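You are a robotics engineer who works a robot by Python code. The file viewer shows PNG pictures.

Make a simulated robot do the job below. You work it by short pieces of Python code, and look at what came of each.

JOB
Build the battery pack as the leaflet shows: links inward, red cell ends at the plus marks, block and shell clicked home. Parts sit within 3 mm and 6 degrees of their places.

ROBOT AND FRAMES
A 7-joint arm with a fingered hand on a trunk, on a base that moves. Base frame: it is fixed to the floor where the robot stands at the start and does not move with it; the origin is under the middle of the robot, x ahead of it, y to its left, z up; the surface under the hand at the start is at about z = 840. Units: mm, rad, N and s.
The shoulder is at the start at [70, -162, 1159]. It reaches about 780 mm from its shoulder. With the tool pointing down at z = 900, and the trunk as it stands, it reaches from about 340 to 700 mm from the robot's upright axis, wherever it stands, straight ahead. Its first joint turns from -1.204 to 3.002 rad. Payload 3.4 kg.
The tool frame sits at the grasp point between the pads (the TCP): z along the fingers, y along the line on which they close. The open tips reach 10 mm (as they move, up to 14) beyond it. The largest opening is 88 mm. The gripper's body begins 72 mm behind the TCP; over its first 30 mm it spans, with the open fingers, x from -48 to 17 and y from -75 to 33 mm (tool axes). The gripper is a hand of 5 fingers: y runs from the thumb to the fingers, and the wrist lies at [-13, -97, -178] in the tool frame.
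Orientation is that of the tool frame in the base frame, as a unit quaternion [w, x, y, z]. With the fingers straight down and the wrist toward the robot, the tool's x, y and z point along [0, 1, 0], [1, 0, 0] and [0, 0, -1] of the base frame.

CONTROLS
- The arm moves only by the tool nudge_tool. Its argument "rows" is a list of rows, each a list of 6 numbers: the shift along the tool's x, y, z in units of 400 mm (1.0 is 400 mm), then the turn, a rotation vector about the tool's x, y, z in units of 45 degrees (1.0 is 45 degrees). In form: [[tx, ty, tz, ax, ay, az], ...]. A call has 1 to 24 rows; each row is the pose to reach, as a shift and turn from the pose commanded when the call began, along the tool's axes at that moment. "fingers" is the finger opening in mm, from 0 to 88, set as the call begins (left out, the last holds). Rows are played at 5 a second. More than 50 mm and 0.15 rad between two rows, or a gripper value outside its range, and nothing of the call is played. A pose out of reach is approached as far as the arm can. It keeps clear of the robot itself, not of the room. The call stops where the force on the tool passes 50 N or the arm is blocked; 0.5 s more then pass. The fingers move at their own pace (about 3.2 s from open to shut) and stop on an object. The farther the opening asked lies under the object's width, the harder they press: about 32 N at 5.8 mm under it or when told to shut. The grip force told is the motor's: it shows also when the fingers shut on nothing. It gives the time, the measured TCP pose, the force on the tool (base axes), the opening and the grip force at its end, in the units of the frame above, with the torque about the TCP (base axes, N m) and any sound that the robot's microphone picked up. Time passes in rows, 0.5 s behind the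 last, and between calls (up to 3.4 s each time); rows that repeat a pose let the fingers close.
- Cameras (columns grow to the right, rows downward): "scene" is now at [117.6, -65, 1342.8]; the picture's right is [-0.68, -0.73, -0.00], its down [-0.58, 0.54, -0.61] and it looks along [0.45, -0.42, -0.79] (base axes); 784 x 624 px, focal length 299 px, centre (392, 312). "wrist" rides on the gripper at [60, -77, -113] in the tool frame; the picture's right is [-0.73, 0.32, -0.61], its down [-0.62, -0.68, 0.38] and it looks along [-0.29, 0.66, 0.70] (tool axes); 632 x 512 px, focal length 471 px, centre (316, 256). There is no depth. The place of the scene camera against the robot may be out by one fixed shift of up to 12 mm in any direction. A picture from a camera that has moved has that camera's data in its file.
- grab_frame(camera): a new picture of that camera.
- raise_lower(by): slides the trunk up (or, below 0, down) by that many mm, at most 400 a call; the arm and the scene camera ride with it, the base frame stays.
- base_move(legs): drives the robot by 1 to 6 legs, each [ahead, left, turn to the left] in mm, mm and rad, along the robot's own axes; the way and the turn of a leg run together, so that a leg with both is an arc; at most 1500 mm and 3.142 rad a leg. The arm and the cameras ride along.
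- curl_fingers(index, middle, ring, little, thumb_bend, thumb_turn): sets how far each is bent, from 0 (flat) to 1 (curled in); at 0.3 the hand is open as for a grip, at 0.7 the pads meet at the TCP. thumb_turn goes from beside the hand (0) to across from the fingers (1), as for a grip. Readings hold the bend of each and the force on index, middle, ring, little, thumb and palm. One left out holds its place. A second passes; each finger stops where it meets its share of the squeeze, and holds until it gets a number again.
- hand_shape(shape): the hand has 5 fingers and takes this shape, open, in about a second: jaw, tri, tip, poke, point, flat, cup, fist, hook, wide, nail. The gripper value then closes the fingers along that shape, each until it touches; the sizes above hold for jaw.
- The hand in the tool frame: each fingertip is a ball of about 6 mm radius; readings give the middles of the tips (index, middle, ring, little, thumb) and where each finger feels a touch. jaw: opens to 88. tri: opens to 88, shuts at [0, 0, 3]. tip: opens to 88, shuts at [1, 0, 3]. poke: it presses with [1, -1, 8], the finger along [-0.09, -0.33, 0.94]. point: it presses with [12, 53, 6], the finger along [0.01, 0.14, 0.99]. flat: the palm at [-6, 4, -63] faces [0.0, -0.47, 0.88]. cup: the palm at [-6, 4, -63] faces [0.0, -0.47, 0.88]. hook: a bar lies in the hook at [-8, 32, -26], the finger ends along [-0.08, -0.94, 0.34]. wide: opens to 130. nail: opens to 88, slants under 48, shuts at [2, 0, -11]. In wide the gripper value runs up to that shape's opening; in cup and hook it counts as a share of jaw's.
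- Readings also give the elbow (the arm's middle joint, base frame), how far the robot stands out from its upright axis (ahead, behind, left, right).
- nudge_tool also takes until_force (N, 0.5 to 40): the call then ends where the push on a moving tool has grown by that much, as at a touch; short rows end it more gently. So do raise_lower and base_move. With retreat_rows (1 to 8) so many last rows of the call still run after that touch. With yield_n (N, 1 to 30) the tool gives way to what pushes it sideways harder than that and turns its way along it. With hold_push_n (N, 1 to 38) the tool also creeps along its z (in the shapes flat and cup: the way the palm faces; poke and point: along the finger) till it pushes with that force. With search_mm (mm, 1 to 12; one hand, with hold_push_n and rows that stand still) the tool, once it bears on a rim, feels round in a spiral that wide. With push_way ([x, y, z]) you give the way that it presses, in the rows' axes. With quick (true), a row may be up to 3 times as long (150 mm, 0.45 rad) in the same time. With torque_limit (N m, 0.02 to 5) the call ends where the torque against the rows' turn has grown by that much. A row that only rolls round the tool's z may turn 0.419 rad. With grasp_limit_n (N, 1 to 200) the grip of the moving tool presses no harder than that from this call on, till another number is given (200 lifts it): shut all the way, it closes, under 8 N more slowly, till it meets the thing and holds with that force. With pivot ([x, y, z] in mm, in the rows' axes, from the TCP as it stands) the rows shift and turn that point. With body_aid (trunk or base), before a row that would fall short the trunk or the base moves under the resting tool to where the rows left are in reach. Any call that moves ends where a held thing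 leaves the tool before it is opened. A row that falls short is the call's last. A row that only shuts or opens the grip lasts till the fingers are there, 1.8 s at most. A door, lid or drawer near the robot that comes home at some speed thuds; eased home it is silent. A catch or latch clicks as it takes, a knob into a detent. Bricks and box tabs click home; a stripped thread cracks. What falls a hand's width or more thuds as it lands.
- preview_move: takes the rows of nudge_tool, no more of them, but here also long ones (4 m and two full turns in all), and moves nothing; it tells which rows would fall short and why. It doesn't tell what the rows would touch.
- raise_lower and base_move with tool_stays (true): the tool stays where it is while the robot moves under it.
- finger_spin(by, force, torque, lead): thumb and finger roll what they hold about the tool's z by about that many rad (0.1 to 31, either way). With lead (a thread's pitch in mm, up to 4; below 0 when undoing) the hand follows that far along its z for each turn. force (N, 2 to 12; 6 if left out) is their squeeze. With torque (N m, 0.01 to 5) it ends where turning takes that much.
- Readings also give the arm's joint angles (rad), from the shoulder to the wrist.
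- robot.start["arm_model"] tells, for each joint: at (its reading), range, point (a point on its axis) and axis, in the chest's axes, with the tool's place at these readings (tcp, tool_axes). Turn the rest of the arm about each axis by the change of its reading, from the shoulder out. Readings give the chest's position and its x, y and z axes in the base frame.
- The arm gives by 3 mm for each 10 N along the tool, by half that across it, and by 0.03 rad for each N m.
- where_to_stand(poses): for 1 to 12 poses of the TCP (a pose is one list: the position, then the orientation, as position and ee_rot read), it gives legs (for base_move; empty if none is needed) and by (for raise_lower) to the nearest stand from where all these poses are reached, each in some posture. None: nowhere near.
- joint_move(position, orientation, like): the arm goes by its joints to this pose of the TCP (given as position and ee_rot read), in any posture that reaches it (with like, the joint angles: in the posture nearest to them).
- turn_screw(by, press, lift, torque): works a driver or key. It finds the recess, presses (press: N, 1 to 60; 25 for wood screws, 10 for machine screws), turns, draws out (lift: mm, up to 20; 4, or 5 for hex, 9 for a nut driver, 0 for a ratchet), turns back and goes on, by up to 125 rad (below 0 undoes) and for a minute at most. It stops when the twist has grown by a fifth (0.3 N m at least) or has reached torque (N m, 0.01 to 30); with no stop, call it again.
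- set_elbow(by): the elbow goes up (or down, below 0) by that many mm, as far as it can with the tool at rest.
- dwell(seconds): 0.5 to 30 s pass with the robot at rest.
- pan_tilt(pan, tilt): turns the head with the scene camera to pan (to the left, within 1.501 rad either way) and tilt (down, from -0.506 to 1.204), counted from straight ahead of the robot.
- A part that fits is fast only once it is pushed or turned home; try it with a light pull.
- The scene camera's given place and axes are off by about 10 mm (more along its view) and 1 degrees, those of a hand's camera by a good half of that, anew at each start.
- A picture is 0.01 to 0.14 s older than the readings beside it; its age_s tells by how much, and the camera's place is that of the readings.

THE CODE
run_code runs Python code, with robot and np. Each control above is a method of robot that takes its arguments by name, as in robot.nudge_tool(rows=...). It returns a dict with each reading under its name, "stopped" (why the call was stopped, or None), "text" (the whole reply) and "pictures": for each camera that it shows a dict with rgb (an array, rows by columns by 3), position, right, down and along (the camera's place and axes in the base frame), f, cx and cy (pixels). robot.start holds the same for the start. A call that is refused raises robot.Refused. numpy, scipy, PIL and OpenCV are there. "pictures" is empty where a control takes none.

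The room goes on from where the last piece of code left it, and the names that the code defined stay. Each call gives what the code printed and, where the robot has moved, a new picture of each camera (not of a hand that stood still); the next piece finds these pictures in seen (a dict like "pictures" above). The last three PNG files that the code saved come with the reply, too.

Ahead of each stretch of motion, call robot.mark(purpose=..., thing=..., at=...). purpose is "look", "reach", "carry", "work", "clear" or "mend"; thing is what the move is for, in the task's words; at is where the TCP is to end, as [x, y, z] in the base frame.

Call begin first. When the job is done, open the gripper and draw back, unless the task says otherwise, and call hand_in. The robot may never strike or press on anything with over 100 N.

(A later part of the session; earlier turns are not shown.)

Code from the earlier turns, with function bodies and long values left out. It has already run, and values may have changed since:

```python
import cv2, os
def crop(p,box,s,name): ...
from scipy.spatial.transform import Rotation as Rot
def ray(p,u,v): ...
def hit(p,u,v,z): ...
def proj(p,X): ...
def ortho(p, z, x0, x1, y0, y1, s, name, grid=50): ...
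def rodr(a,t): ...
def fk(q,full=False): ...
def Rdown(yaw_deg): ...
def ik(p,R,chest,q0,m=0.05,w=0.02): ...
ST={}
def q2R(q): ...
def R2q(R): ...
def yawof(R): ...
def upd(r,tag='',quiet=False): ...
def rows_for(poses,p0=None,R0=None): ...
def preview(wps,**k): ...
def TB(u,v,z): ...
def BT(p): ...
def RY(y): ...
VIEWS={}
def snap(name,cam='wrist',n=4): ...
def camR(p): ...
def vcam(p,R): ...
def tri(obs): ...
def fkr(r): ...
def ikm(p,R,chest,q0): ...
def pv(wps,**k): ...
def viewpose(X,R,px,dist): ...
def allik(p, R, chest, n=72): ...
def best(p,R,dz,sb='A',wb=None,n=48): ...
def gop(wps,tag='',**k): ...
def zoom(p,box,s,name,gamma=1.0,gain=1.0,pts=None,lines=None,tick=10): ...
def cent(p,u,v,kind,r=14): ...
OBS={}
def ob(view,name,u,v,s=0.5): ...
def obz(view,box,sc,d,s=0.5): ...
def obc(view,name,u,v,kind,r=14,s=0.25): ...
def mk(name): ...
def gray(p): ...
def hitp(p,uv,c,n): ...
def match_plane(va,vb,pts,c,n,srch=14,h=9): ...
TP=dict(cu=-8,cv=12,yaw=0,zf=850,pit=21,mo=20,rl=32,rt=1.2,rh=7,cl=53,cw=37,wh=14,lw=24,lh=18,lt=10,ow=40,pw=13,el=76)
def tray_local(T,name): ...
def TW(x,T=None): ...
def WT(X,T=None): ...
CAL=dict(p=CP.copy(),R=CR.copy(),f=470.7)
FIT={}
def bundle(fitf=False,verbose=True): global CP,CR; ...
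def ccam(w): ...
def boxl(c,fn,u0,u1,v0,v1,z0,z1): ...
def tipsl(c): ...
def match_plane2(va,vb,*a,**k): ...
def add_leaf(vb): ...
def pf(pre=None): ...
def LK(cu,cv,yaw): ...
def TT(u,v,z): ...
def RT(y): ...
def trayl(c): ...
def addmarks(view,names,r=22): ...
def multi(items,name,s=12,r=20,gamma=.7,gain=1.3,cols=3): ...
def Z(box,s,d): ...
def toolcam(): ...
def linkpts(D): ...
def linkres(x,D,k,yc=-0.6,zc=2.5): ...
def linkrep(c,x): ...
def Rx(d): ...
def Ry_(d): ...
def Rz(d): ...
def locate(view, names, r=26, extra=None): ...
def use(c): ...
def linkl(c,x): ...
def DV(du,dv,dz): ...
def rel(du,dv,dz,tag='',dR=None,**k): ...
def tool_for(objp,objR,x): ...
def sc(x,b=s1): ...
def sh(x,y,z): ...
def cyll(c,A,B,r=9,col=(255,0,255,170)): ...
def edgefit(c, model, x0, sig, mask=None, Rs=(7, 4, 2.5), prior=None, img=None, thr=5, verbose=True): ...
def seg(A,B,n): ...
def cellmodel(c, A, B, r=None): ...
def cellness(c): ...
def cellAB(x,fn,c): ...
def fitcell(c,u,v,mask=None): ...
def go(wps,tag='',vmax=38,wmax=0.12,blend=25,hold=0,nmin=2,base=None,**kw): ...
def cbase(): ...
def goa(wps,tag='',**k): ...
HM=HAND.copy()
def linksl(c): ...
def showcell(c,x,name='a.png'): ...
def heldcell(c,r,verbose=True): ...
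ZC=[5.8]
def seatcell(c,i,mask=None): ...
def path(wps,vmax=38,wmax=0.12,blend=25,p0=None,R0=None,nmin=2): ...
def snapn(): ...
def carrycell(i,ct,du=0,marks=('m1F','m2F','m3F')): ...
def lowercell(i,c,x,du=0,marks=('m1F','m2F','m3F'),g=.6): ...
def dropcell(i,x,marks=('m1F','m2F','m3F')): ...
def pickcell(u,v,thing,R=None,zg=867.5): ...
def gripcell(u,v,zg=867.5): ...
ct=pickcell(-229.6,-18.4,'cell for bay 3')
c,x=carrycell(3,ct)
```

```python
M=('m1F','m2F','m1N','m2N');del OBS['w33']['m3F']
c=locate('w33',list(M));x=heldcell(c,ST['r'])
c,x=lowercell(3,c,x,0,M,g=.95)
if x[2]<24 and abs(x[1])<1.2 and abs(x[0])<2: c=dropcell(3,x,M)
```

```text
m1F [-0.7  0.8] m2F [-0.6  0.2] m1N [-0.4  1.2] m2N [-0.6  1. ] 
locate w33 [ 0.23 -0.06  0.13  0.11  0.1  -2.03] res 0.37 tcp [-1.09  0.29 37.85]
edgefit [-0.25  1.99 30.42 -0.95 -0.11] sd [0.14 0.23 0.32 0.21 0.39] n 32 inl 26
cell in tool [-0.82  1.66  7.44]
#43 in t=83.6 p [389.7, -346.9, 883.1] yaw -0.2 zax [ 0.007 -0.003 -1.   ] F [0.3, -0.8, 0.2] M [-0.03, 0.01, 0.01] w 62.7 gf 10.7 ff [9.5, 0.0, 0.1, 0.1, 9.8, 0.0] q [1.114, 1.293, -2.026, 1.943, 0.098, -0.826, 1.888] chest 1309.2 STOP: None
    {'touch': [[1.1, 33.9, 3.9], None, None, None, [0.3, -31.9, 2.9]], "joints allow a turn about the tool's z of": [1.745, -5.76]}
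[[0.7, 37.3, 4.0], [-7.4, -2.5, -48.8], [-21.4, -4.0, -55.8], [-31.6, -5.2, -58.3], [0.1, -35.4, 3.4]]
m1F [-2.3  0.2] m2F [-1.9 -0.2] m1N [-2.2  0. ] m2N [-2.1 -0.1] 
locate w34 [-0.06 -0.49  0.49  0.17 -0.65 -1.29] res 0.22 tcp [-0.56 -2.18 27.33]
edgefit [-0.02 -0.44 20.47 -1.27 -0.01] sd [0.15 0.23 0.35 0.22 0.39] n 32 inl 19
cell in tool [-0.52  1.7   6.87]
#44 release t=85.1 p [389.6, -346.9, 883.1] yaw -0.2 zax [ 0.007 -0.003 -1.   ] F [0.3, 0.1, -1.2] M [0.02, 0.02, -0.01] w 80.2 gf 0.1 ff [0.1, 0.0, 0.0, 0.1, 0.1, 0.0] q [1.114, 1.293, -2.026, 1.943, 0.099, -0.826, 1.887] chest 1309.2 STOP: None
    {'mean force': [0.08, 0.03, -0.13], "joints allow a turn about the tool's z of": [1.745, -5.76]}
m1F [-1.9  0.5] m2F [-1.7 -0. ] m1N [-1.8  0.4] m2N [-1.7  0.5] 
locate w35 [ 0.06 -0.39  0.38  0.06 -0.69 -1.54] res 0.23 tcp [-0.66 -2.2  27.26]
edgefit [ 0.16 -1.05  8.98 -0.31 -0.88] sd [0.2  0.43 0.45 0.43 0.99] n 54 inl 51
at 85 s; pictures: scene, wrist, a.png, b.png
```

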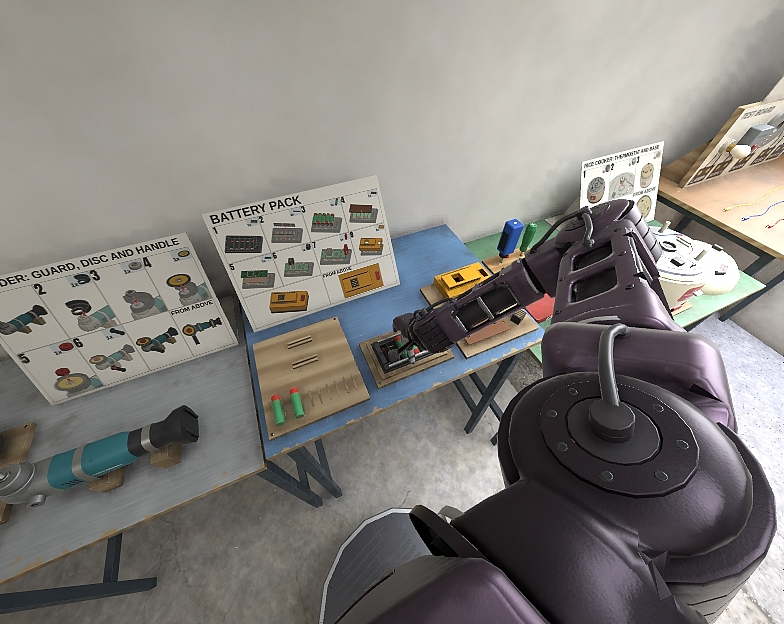

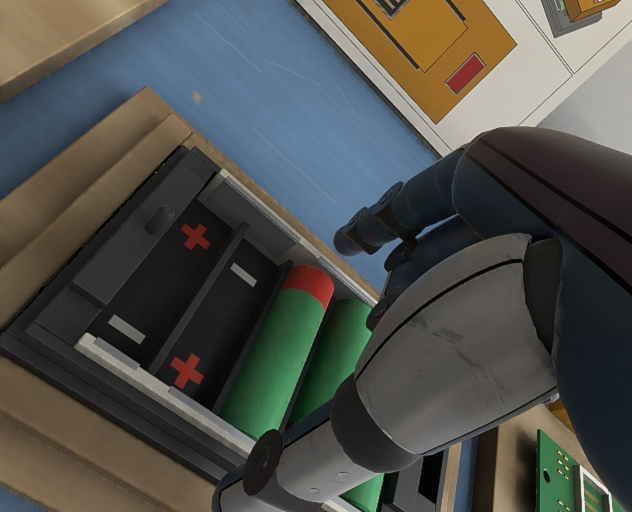

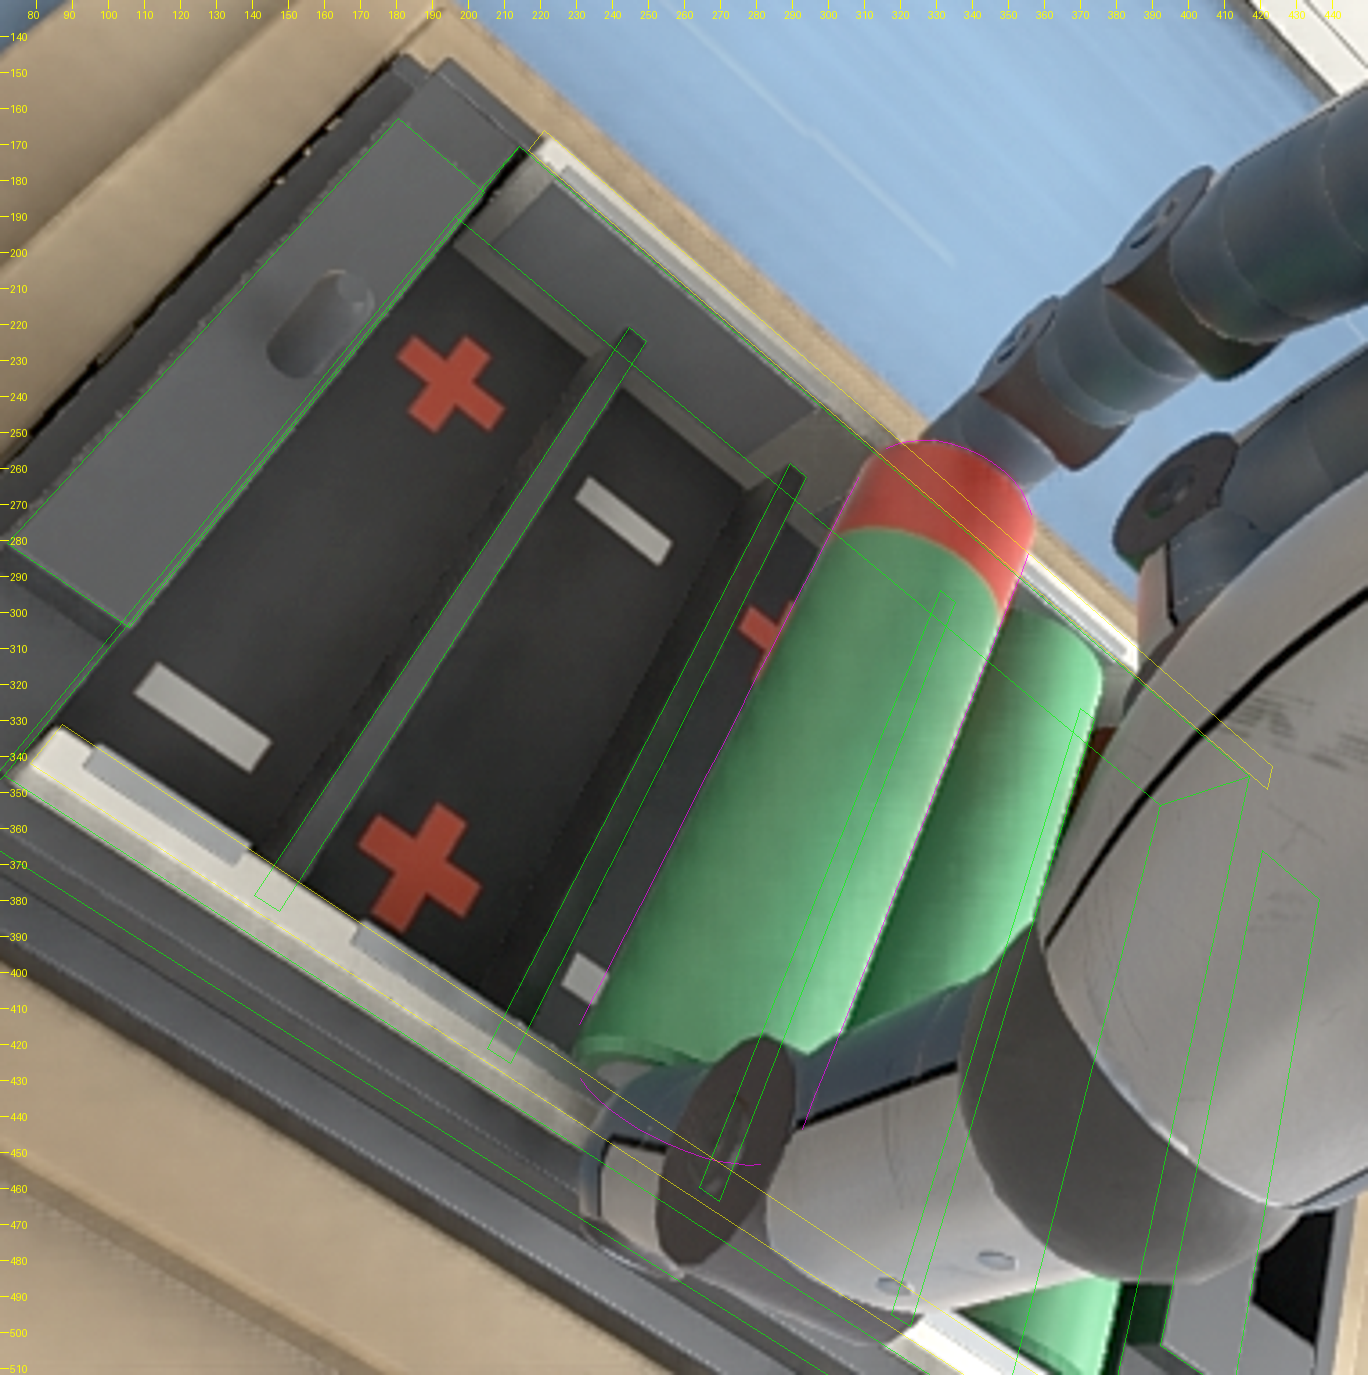

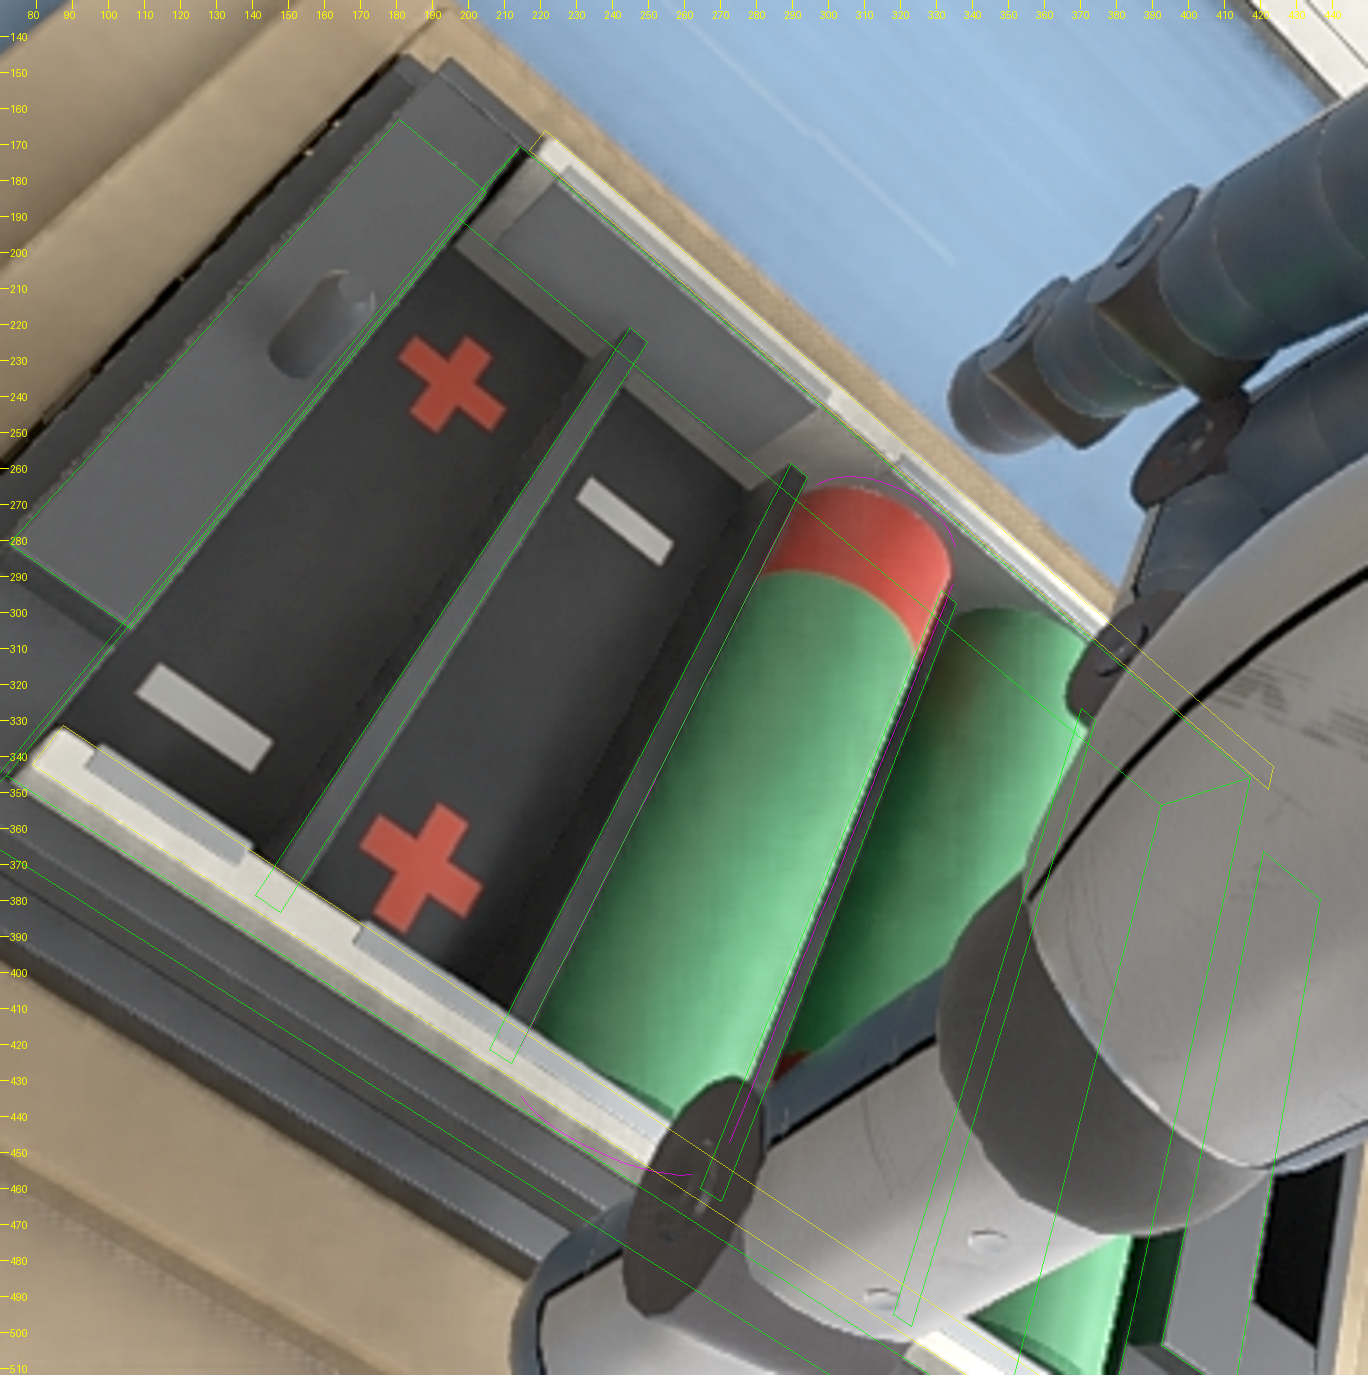

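```python
def tray_edges():
    T=TP;E=[]
    for v in(33.2,36.4,-33.6,-36.8): E.append(seg(TT(-50,v,17.8),TT(50,v,17.8),30))
    for s in(-1,1):
        a,b=s*T['cl'],s*(T['cl']+T['lt'])
        for u in(a,b): E.append(seg(TT(u,-24,T['lh']),TT(u,24,T['lh']),16))
        for v in(-T['lw'],T['lw']): E.append(seg(TT(a+s,v,T['lh']),TT(b-s,v,T['lh']),5))
    for v in(-T['pw'],T['pw']): E.append(seg(TT(65,v,T['wh']),TT(76,v,T['wh']),6))
    return E
def pert(c0_,x):
    tR=Rot.from_rotvec(x[3:]/1000).as_matrix()@c0_['tR'];tp=c0_['tp']+x[:3];M=tR@CAL['R']
    return dict(c0_,position=tp+tR@CAL['p'],right=M[:,0],down=M[:,1],along=M[:,2],tp=tp,tR=tR)
def locate_e(view,E=None,mask=None):
    c0_=ccam(VIEWS[view]);E=E or tray_edges()
    if mask is None: mask=HM|cv2.dilate((cellness(c0_)>100).astype(np.uint8),np.ones((7,7),np.uint8))
    x=edgefit(c0_,lambda x:[proj(pert(c0_,x),e) for e in E],np.zeros(6),np.array([.5,.5,.4,1.8,1.8,1.8]),mask=mask,Rs=(3.5,2.5,2),thr=4)
    c=FIT[view]=pert(c0_,x);print('tcp',WT(c['tp']).round(2));return c
for v in('w34','w29'):
    old=FIT[v];locate_e(v);print('  ref',WT(old['tp']).round(2));FIT[v]=old
locate_m=locate
def locate(view,names,r=26): return locate_m(view,names,r) if names else locate_e(view)
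ct=pickcell(-268.8,-17.6,'cell for bay 1')
c,x=carrycell(1,ct,1.5,())
```

```text
edgefit [ 0.51 -0.6  -0.59  0.73  0.62 -1.61] sd [0.08 0.05 0.16 1.54 1.65 1.12] n 77 inl 72
tcp [-0.64 -1.61 26.24]
  ref [-0.56 -2.18 27.33]
edgefit [ 0.6   0.06 -0.78  1.03  1.13 -2.16] sd [0.08 0.08 0.17 1.48 1.62 1.15] n 78 inl 77
tcp [41.38 -0.87 29.17]
  ref [41.48 -0.66 29.74]
#45 to cell t=88.4 p [448.8, -86.4, 868.3] yaw 0.7 zax [-0.005 -0.003 -1.   ] F [0.7, 0.7, -0.4] M [0.04, 0.0, -0.03] w 80.2 gf 0.1 ff [0.0, 0.1, 0.1, 0.0, 0.1, 0.0] q [1.187, 0.487, -2.072, 1.806, 0.382, -1.332, 2.136] chest 1311.0 STOP: None
    {"joints allow a turn about the tool's z of": [1.222, -6.283]}
edgefit [-269.04  -18.31  860.71    0.26] sd [0.11 0.21 0.25 0.15] n 44 inl 29
err [-0.4  1.2 -0.9] [[0.5, 46.4, 2.9], [-7.4, -3.3, -40.2], [-21.0, -5.8, -46.6], [-30.2, -7.3, -51.3], [-0.9, -46.9, 1.9]]
#46 grip t=89.9 p [448.9, -86.5, 868.6] yaw 0.7 zax [-0.005 -0.003 -1.   ] F [1.5, 0.0, 0.3] M [0.0, -0.04, 0.02] w 63.7 gf 10.2 ff [9.0, 0.0, 0.1, 0.0, 8.9, 0.0] q [1.187, 0.487, -2.07, 1.808, 0.382, -1.333, 2.136] chest 1311.0 STOP: None
    {'mean force': [-0.06, -0.03, 0.14], 'touch': [[1.1, 32.7, 3.6], None, None, None, [-0.1, -33.0, 3.5]], "joints allow a turn about the tool's z of": [1.222, -6.283]}
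[[-0.4, 35.1, 4.5], [-7.1, -3.1, -45.3], [-20.7, -5.8, -49.3], [-31.0, -6.8, -55.1], [-0.3, -36.8, 2.0]]
edgefit [-268.97  -20.04  860.71    0.38] sd [0.1  0.2  0.24 0.14] n 45 inl 35
cell in tool [ 0.41 -0.12  7.96]
#47 cell over bay t=93.0 p [402.1, -309.6, 894.5] yaw 0.3 zax [-0.004  0.002 -1.   ] F [-0.2, 0.1, -1.4] M [-0.01, 0.02, -0.02] w 63.7 gf 9.8 ff [8.9, 0.0, 0.1, 0.0, 8.9, 0.1] q [1.258, 1.199, -2.152, 2.005, 0.159, -0.935, 1.929] chest 1310.3 STOP: None
    {'touch': [[0.8, 32.1, 4.8], None, None, None, [0.0, -33.1, 2.7]], "joints allow a turn about the tool's z of": [1.571, -5.934]}
[[1.0, 34.9, 3.8], [-7.1, -2.1, -50.0], [-20.8, -4.4, -54.3], [-31.1, -4.8, -58.1], [-0.3, -36.8, 2.0]]
edgefit [ 0.32  0.   -0.06 -0.07 -0.79 -2.16] sd [0.09 0.11 0.23 1.75 1.7  1.51] n 46 inl 42
tcp [-40.5   -2.84  38.69]
edgefit [-41.37  -3.14  31.07  -0.95  -0.24] sd [0.14 0.16 0.31 0.19 0.35] n 44 inl 28
cell in tool [ 0.86 -0.28  7.62]
at 93 s; pictures: scene, wrist, b.png, a.png
```

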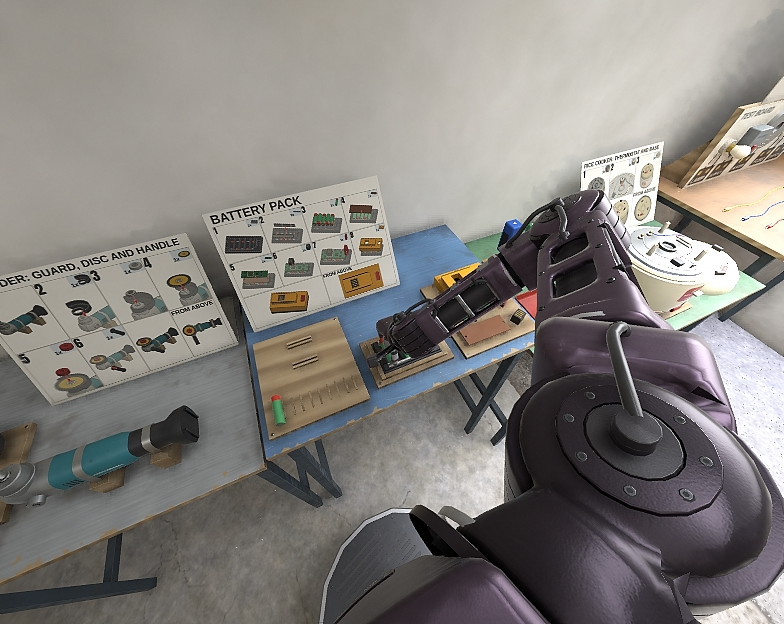

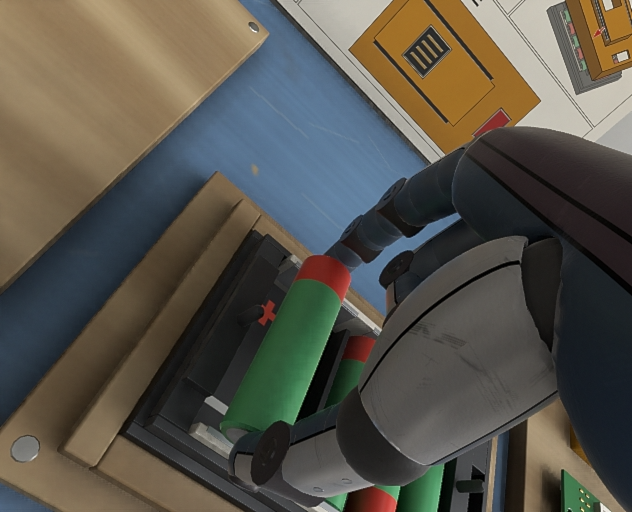

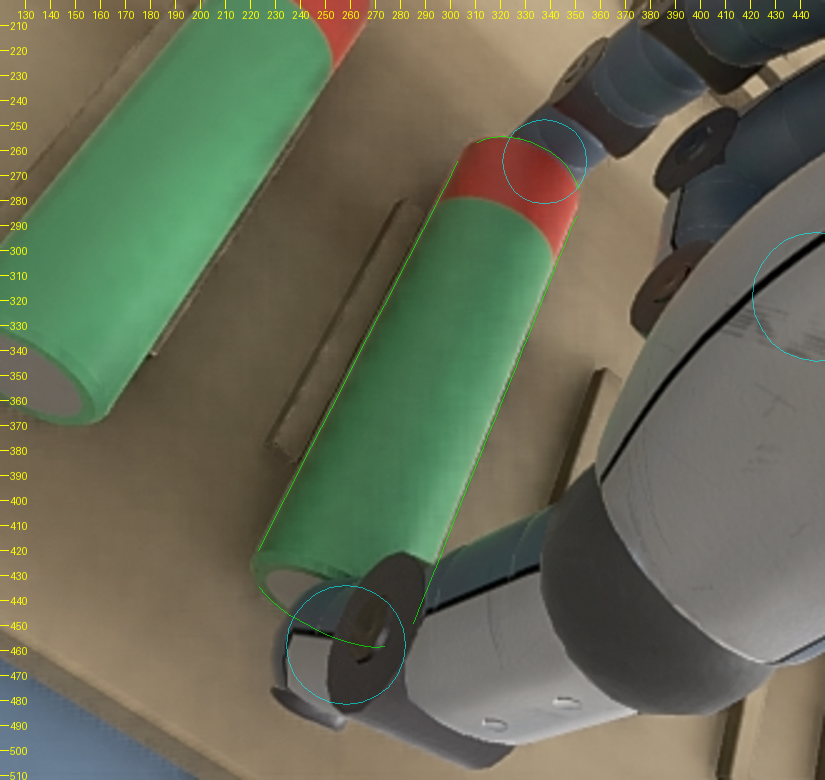

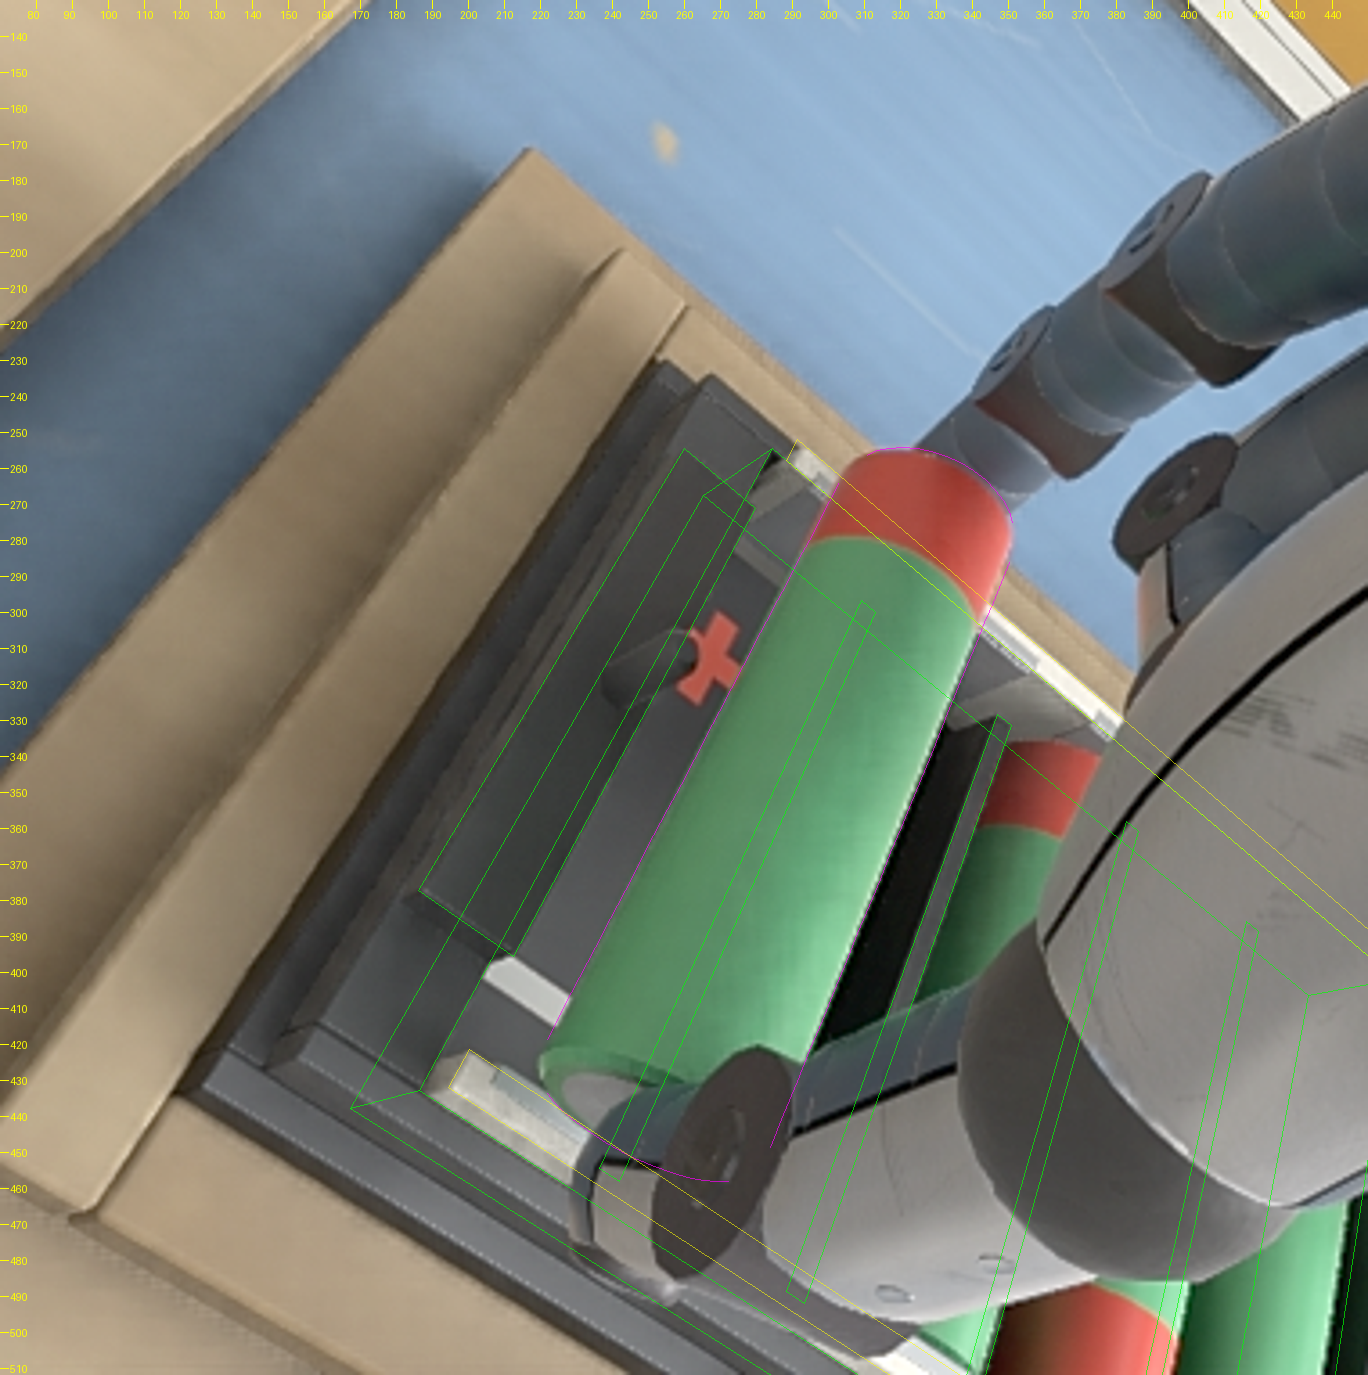

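```python
c,x=lowercell(1,c,x,0.5,(),g=.7)
if x[2]<24 and abs(x[1])<1.3 and abs(x[0]+43.1)<2: c=dropcell(1,x,())
```

```text
#48 in t=94.9 p [406.3, -310.4, 884.5] yaw 0.1 zax [-0.004 -0.001 -1.   ] F [0.4, 0.0, 0.5] M [0.0, 0.0, -0.01] w 63.7 gf 10.7 ff [9.2, 0.0, 0.1, 0.0, 9.1, 0.1] q [1.225, 1.169, -2.143, 1.955, 0.143, -0.915, 1.951] chest 1310.3 STOP: None
    {'touch': [[1.0, 31.8, 4.7], None, None, None, [-0.4, -33.4, 2.6]], "joints allow a turn about the tool's z of": [1.571, -5.934]}
[[1.0, 34.9, 3.8], [-7.1, -2.1, -50.0], [-20.8, -4.4, -54.3], [-31.1, -4.8, -58.1], [-0.3, -36.8, 2.0]]
edgefit [ 0.17  0.1  -0.25  0.06  0.27 -1.11] sd [0.11 0.12 0.25 1.77 1.73 1.54] n 32 inl 23
tcp [-41.28   0.92  27.48]
edgefit [-42.14   0.64  19.82  -1.05  -0.19] sd [0.14 0.17 0.31 0.19 0.35] n 44 inl 27
cell in tool [ 0.88 -0.26  7.66]
#49 release t=96.5 p [405.6, -308.6, 882.6] yaw 0.3 zax [-0.006  0.001 -1.   ] F [-0.4, 0.6, 0.0] M [0.03, -0.01, 0.03] w 78.9 gf 0.1 ff [0.0, 0.1, 0.0, 0.1, 0.1, 0.1] q [1.223, 1.166, -2.142, 1.957, 0.141, -0.918, 1.955] chest 1310.3 STOP: None
    {"joints allow a turn about the tool's z of": [1.571, -5.934]}
edgefit [ 0.13 -0.39 -0.35  0.79  0.46 -1.52] sd [0.11 0.11 0.21 1.73 1.7  1.48] n 40 inl 35
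tcp [-42.4    0.43  26.22]
edgefit [-42.9   -0.28   8.    -0.    -0.23] sd [0.31 0.5  0.61 0.57 1.14] n 28 inl 28
at 97 s; pictures: scene, wrist, a.png, b.png
```

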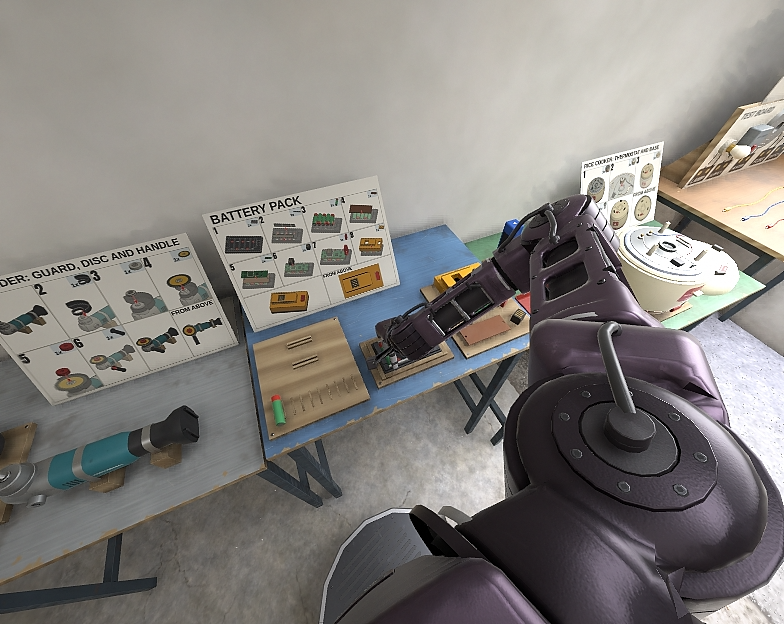

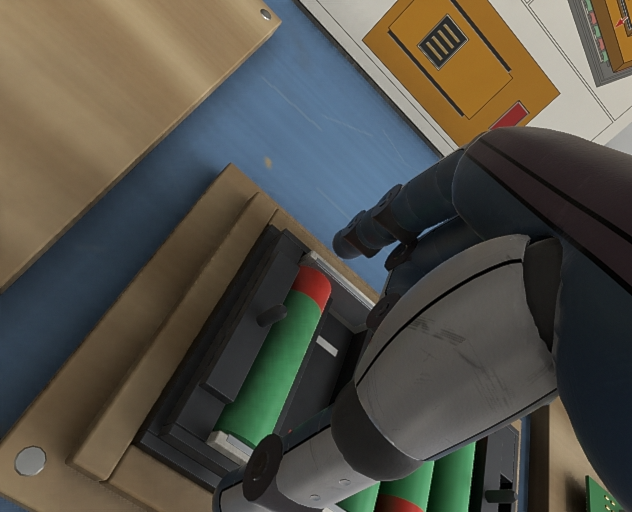

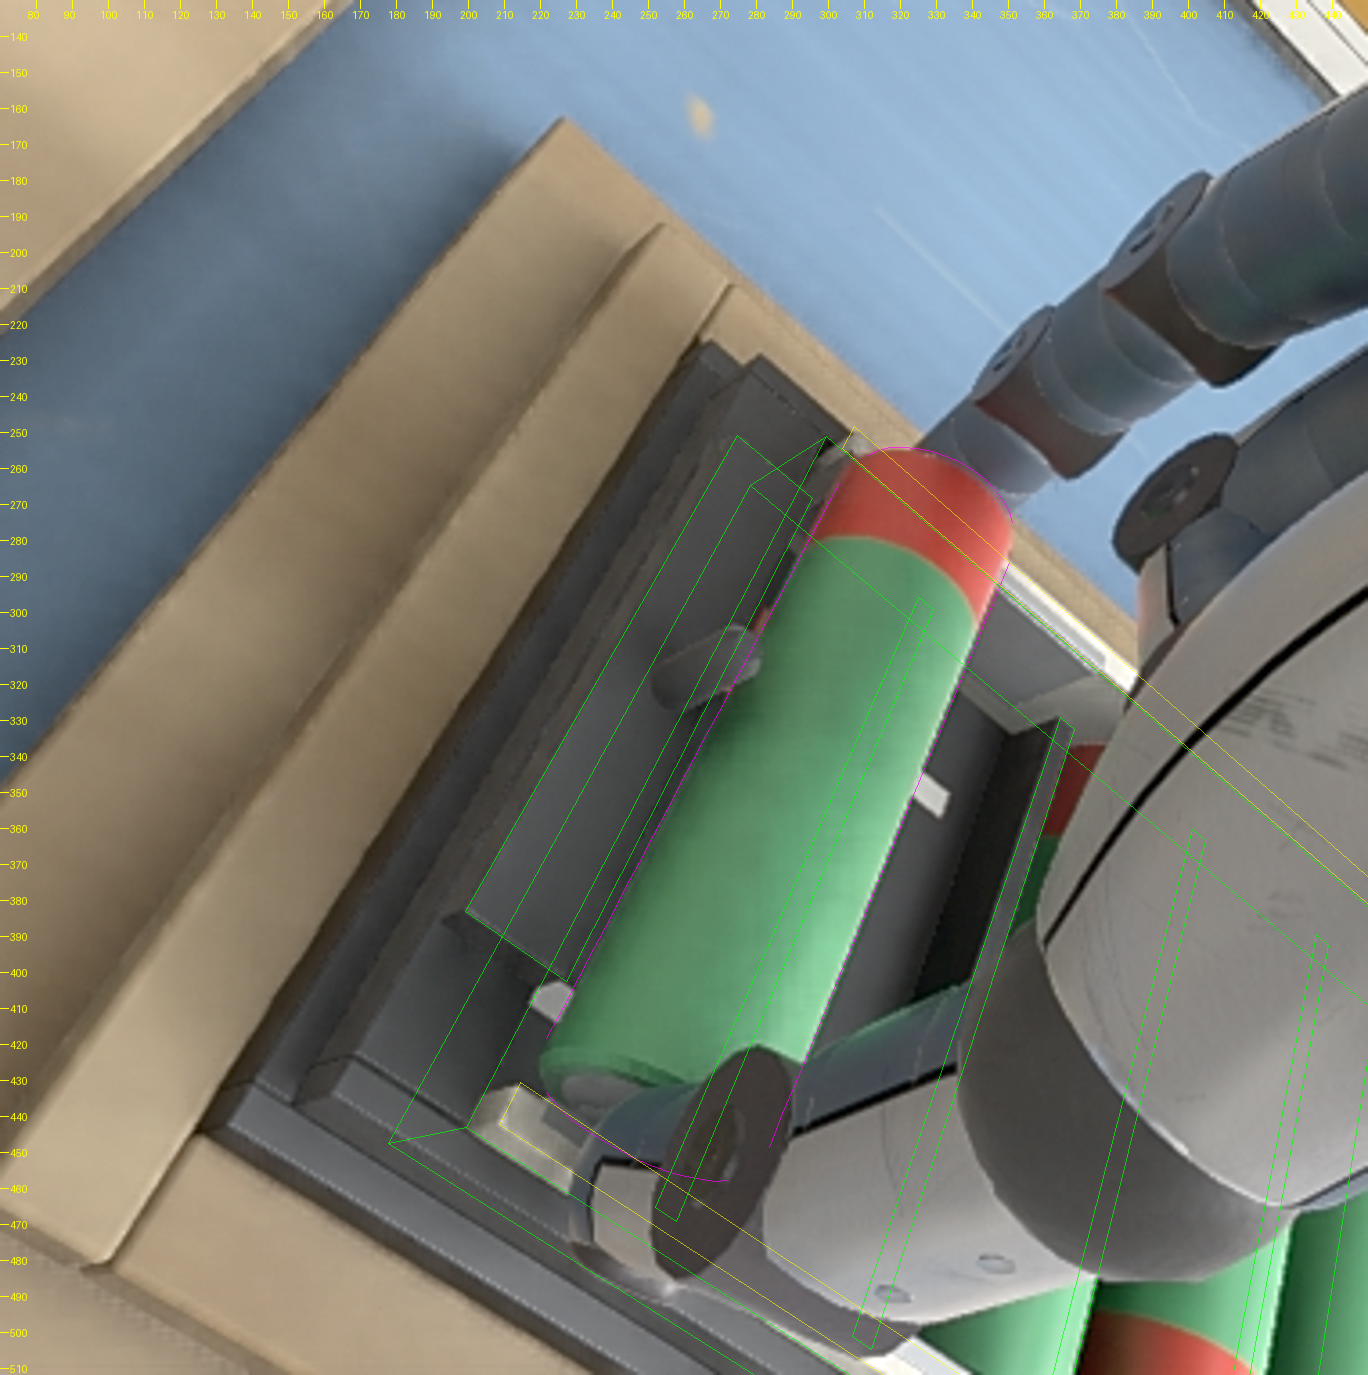

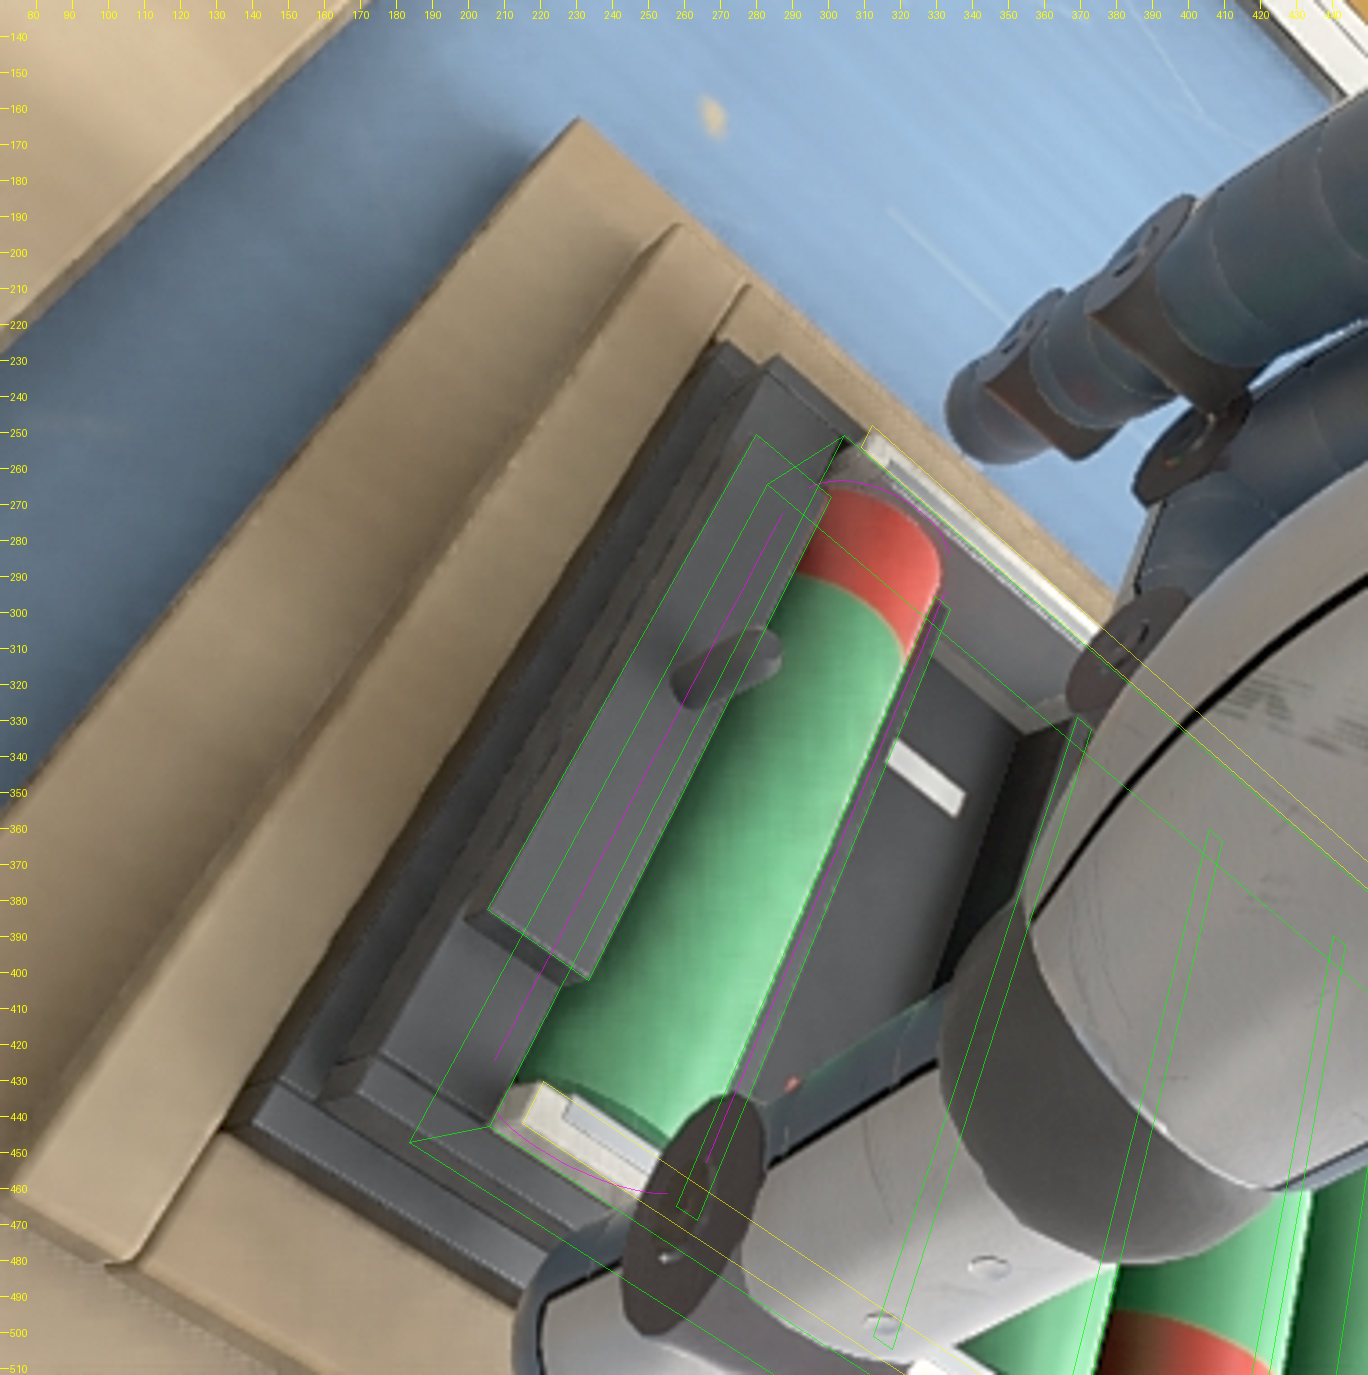

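```python
tgt=TB(-309.8,-18.4,867.5)
wpsA=[(ST['p']+DV(-3,0,30),RY(6),18),(TB(-180,-8,925),RY(90)),(tgt+[0,0,44],RY(172)),(tgt+[0,0,22],RY(180.3),14)]
print(len(path(wpsA,36,.145,15)),pv(wpsA+[(tgt,RY(180.3))],vmax=36,wmax=.145))
```

```text
25 every row is in reach
at 97 s; pictures: scene, wrist
```

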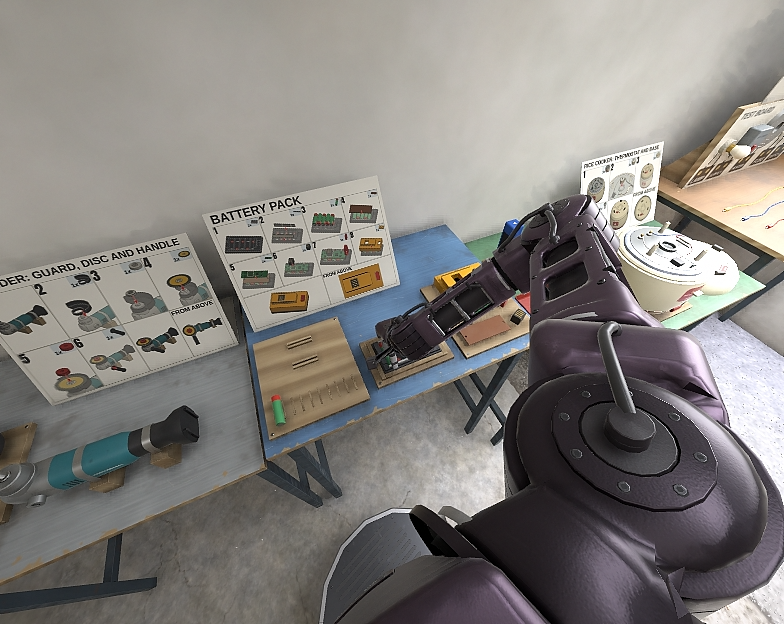

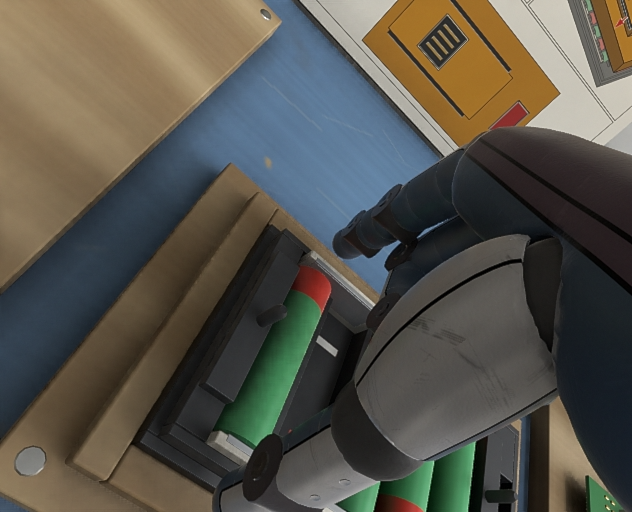

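```python
robot.mark(purpose='reach',thing='cell for bay 2',at=list(tgt))
wpsA=[(ST['p']+DV(-3,0,30),RY(13),19),(TB(-180,-8,925),RY(90)),(tgt+[0,0,44],RY(167)),(tgt+[0,0,22],RY(180.3),14)]
print(len(path(wpsA,36,.144,15)))
r=goa(wpsA,'over cell',vmax=36,wmax=.144,blend=15)
c=ccam(VIEWS[snapn()]);x=fitcell(c,-309.8,-18.4,HM)
r=goa([(TB(x[0],x[1]+.5,867.5),RY(180.3))],'at cell',vmax=11)
ct=gripcell(x[0],x[1])
```

```text
24
#50 over cell t=103.3 p [465.3, -49.8, 891.0] yaw 180.0 zax [ 0.005  0.003 -1.   ] F [0.4, 0.4, 0.5] M [0.01, -0.02, 0.03] w 78.9 gf 0.0 ff [0.0, 0.0, 0.0, 0.0, 0.0, 0.0] q [1.285, 0.119, -2.119, 0.73, 2.344, -1.405, -2.389] chest 1310.2 STOP: None
    {"joints allow a turn about the tool's z of": [1.745, -0.175]}
edgefit [-310.24  -19.89  860.81    0.31] sd [0.08 0.13 0.19 0.13] n 60 inl 59
#51 at cell t=104.4 p [464.1, -48.7, 866.1] yaw 180.5 zax [ 0.001 -0.002 -1.   ] F [0.2, -0.2, -0.2] M [0.01, -0.02, 0.01] w 78.9 gf 0.1 ff [0.0, 0.0, 0.0, 0.0, 0.1, 0.0] q [1.237, 0.031, -2.258, 0.562, 2.473, -1.41, -2.498] chest 1310.5 STOP: None
    {"joints allow a turn about the tool's z of": [1.92, 0.0]}
edgefit [-308.83  -18.88  860.73    0.63] sd [0.13 0.4  0.27 0.17] n 43 inl 35
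err [0.  0.5 1.2] [[-0.1, 45.3, 3.2], [-7.0, -3.4, -40.1], [-21.4, -5.8, -46.1], [-30.9, -6.4, -52.6], [-0.7, -47.0, 1.7]]
#52 grip t=106.0 p [464.0, -48.7, 866.6] yaw 180.5 zax [ 0.001 -0.002 -1.   ] F [0.5, -0.4, 1.0] M [0.0, 0.03, -0.01] w 71.8 gf 9.5 ff [9.4, 0.0, 0.0, 0.0, 9.1, 0.0] q [1.237, 0.033, -2.257, 0.564, 2.471, -1.41, -2.496] chest 1310.5 STOP: None
    {'mean force': [-0.09, -0.03, 0.26], 'touch': [[0.8, 30.5, -2.0], None, None, None, [-0.5, -33.4, 3.0]], "joints allow a turn about the tool's z of": [1.92, 0.0]}
[[0.1, 36.3, 5.1], [-7.0, -2.5, -45.2], [-21.2, -4.9, -51.0], [-29.9, -7.2, -55.9], [0.4, -38.3, 2.9]]
edgefit [-309.57  -16.97  861.01    0.52] sd [0.13 0.38 0.26 0.17] n 42 inl 34
cell in tool [-0.71 -1.92  5.79]
at 106 s; pictures: scene, wrist, b.png
```

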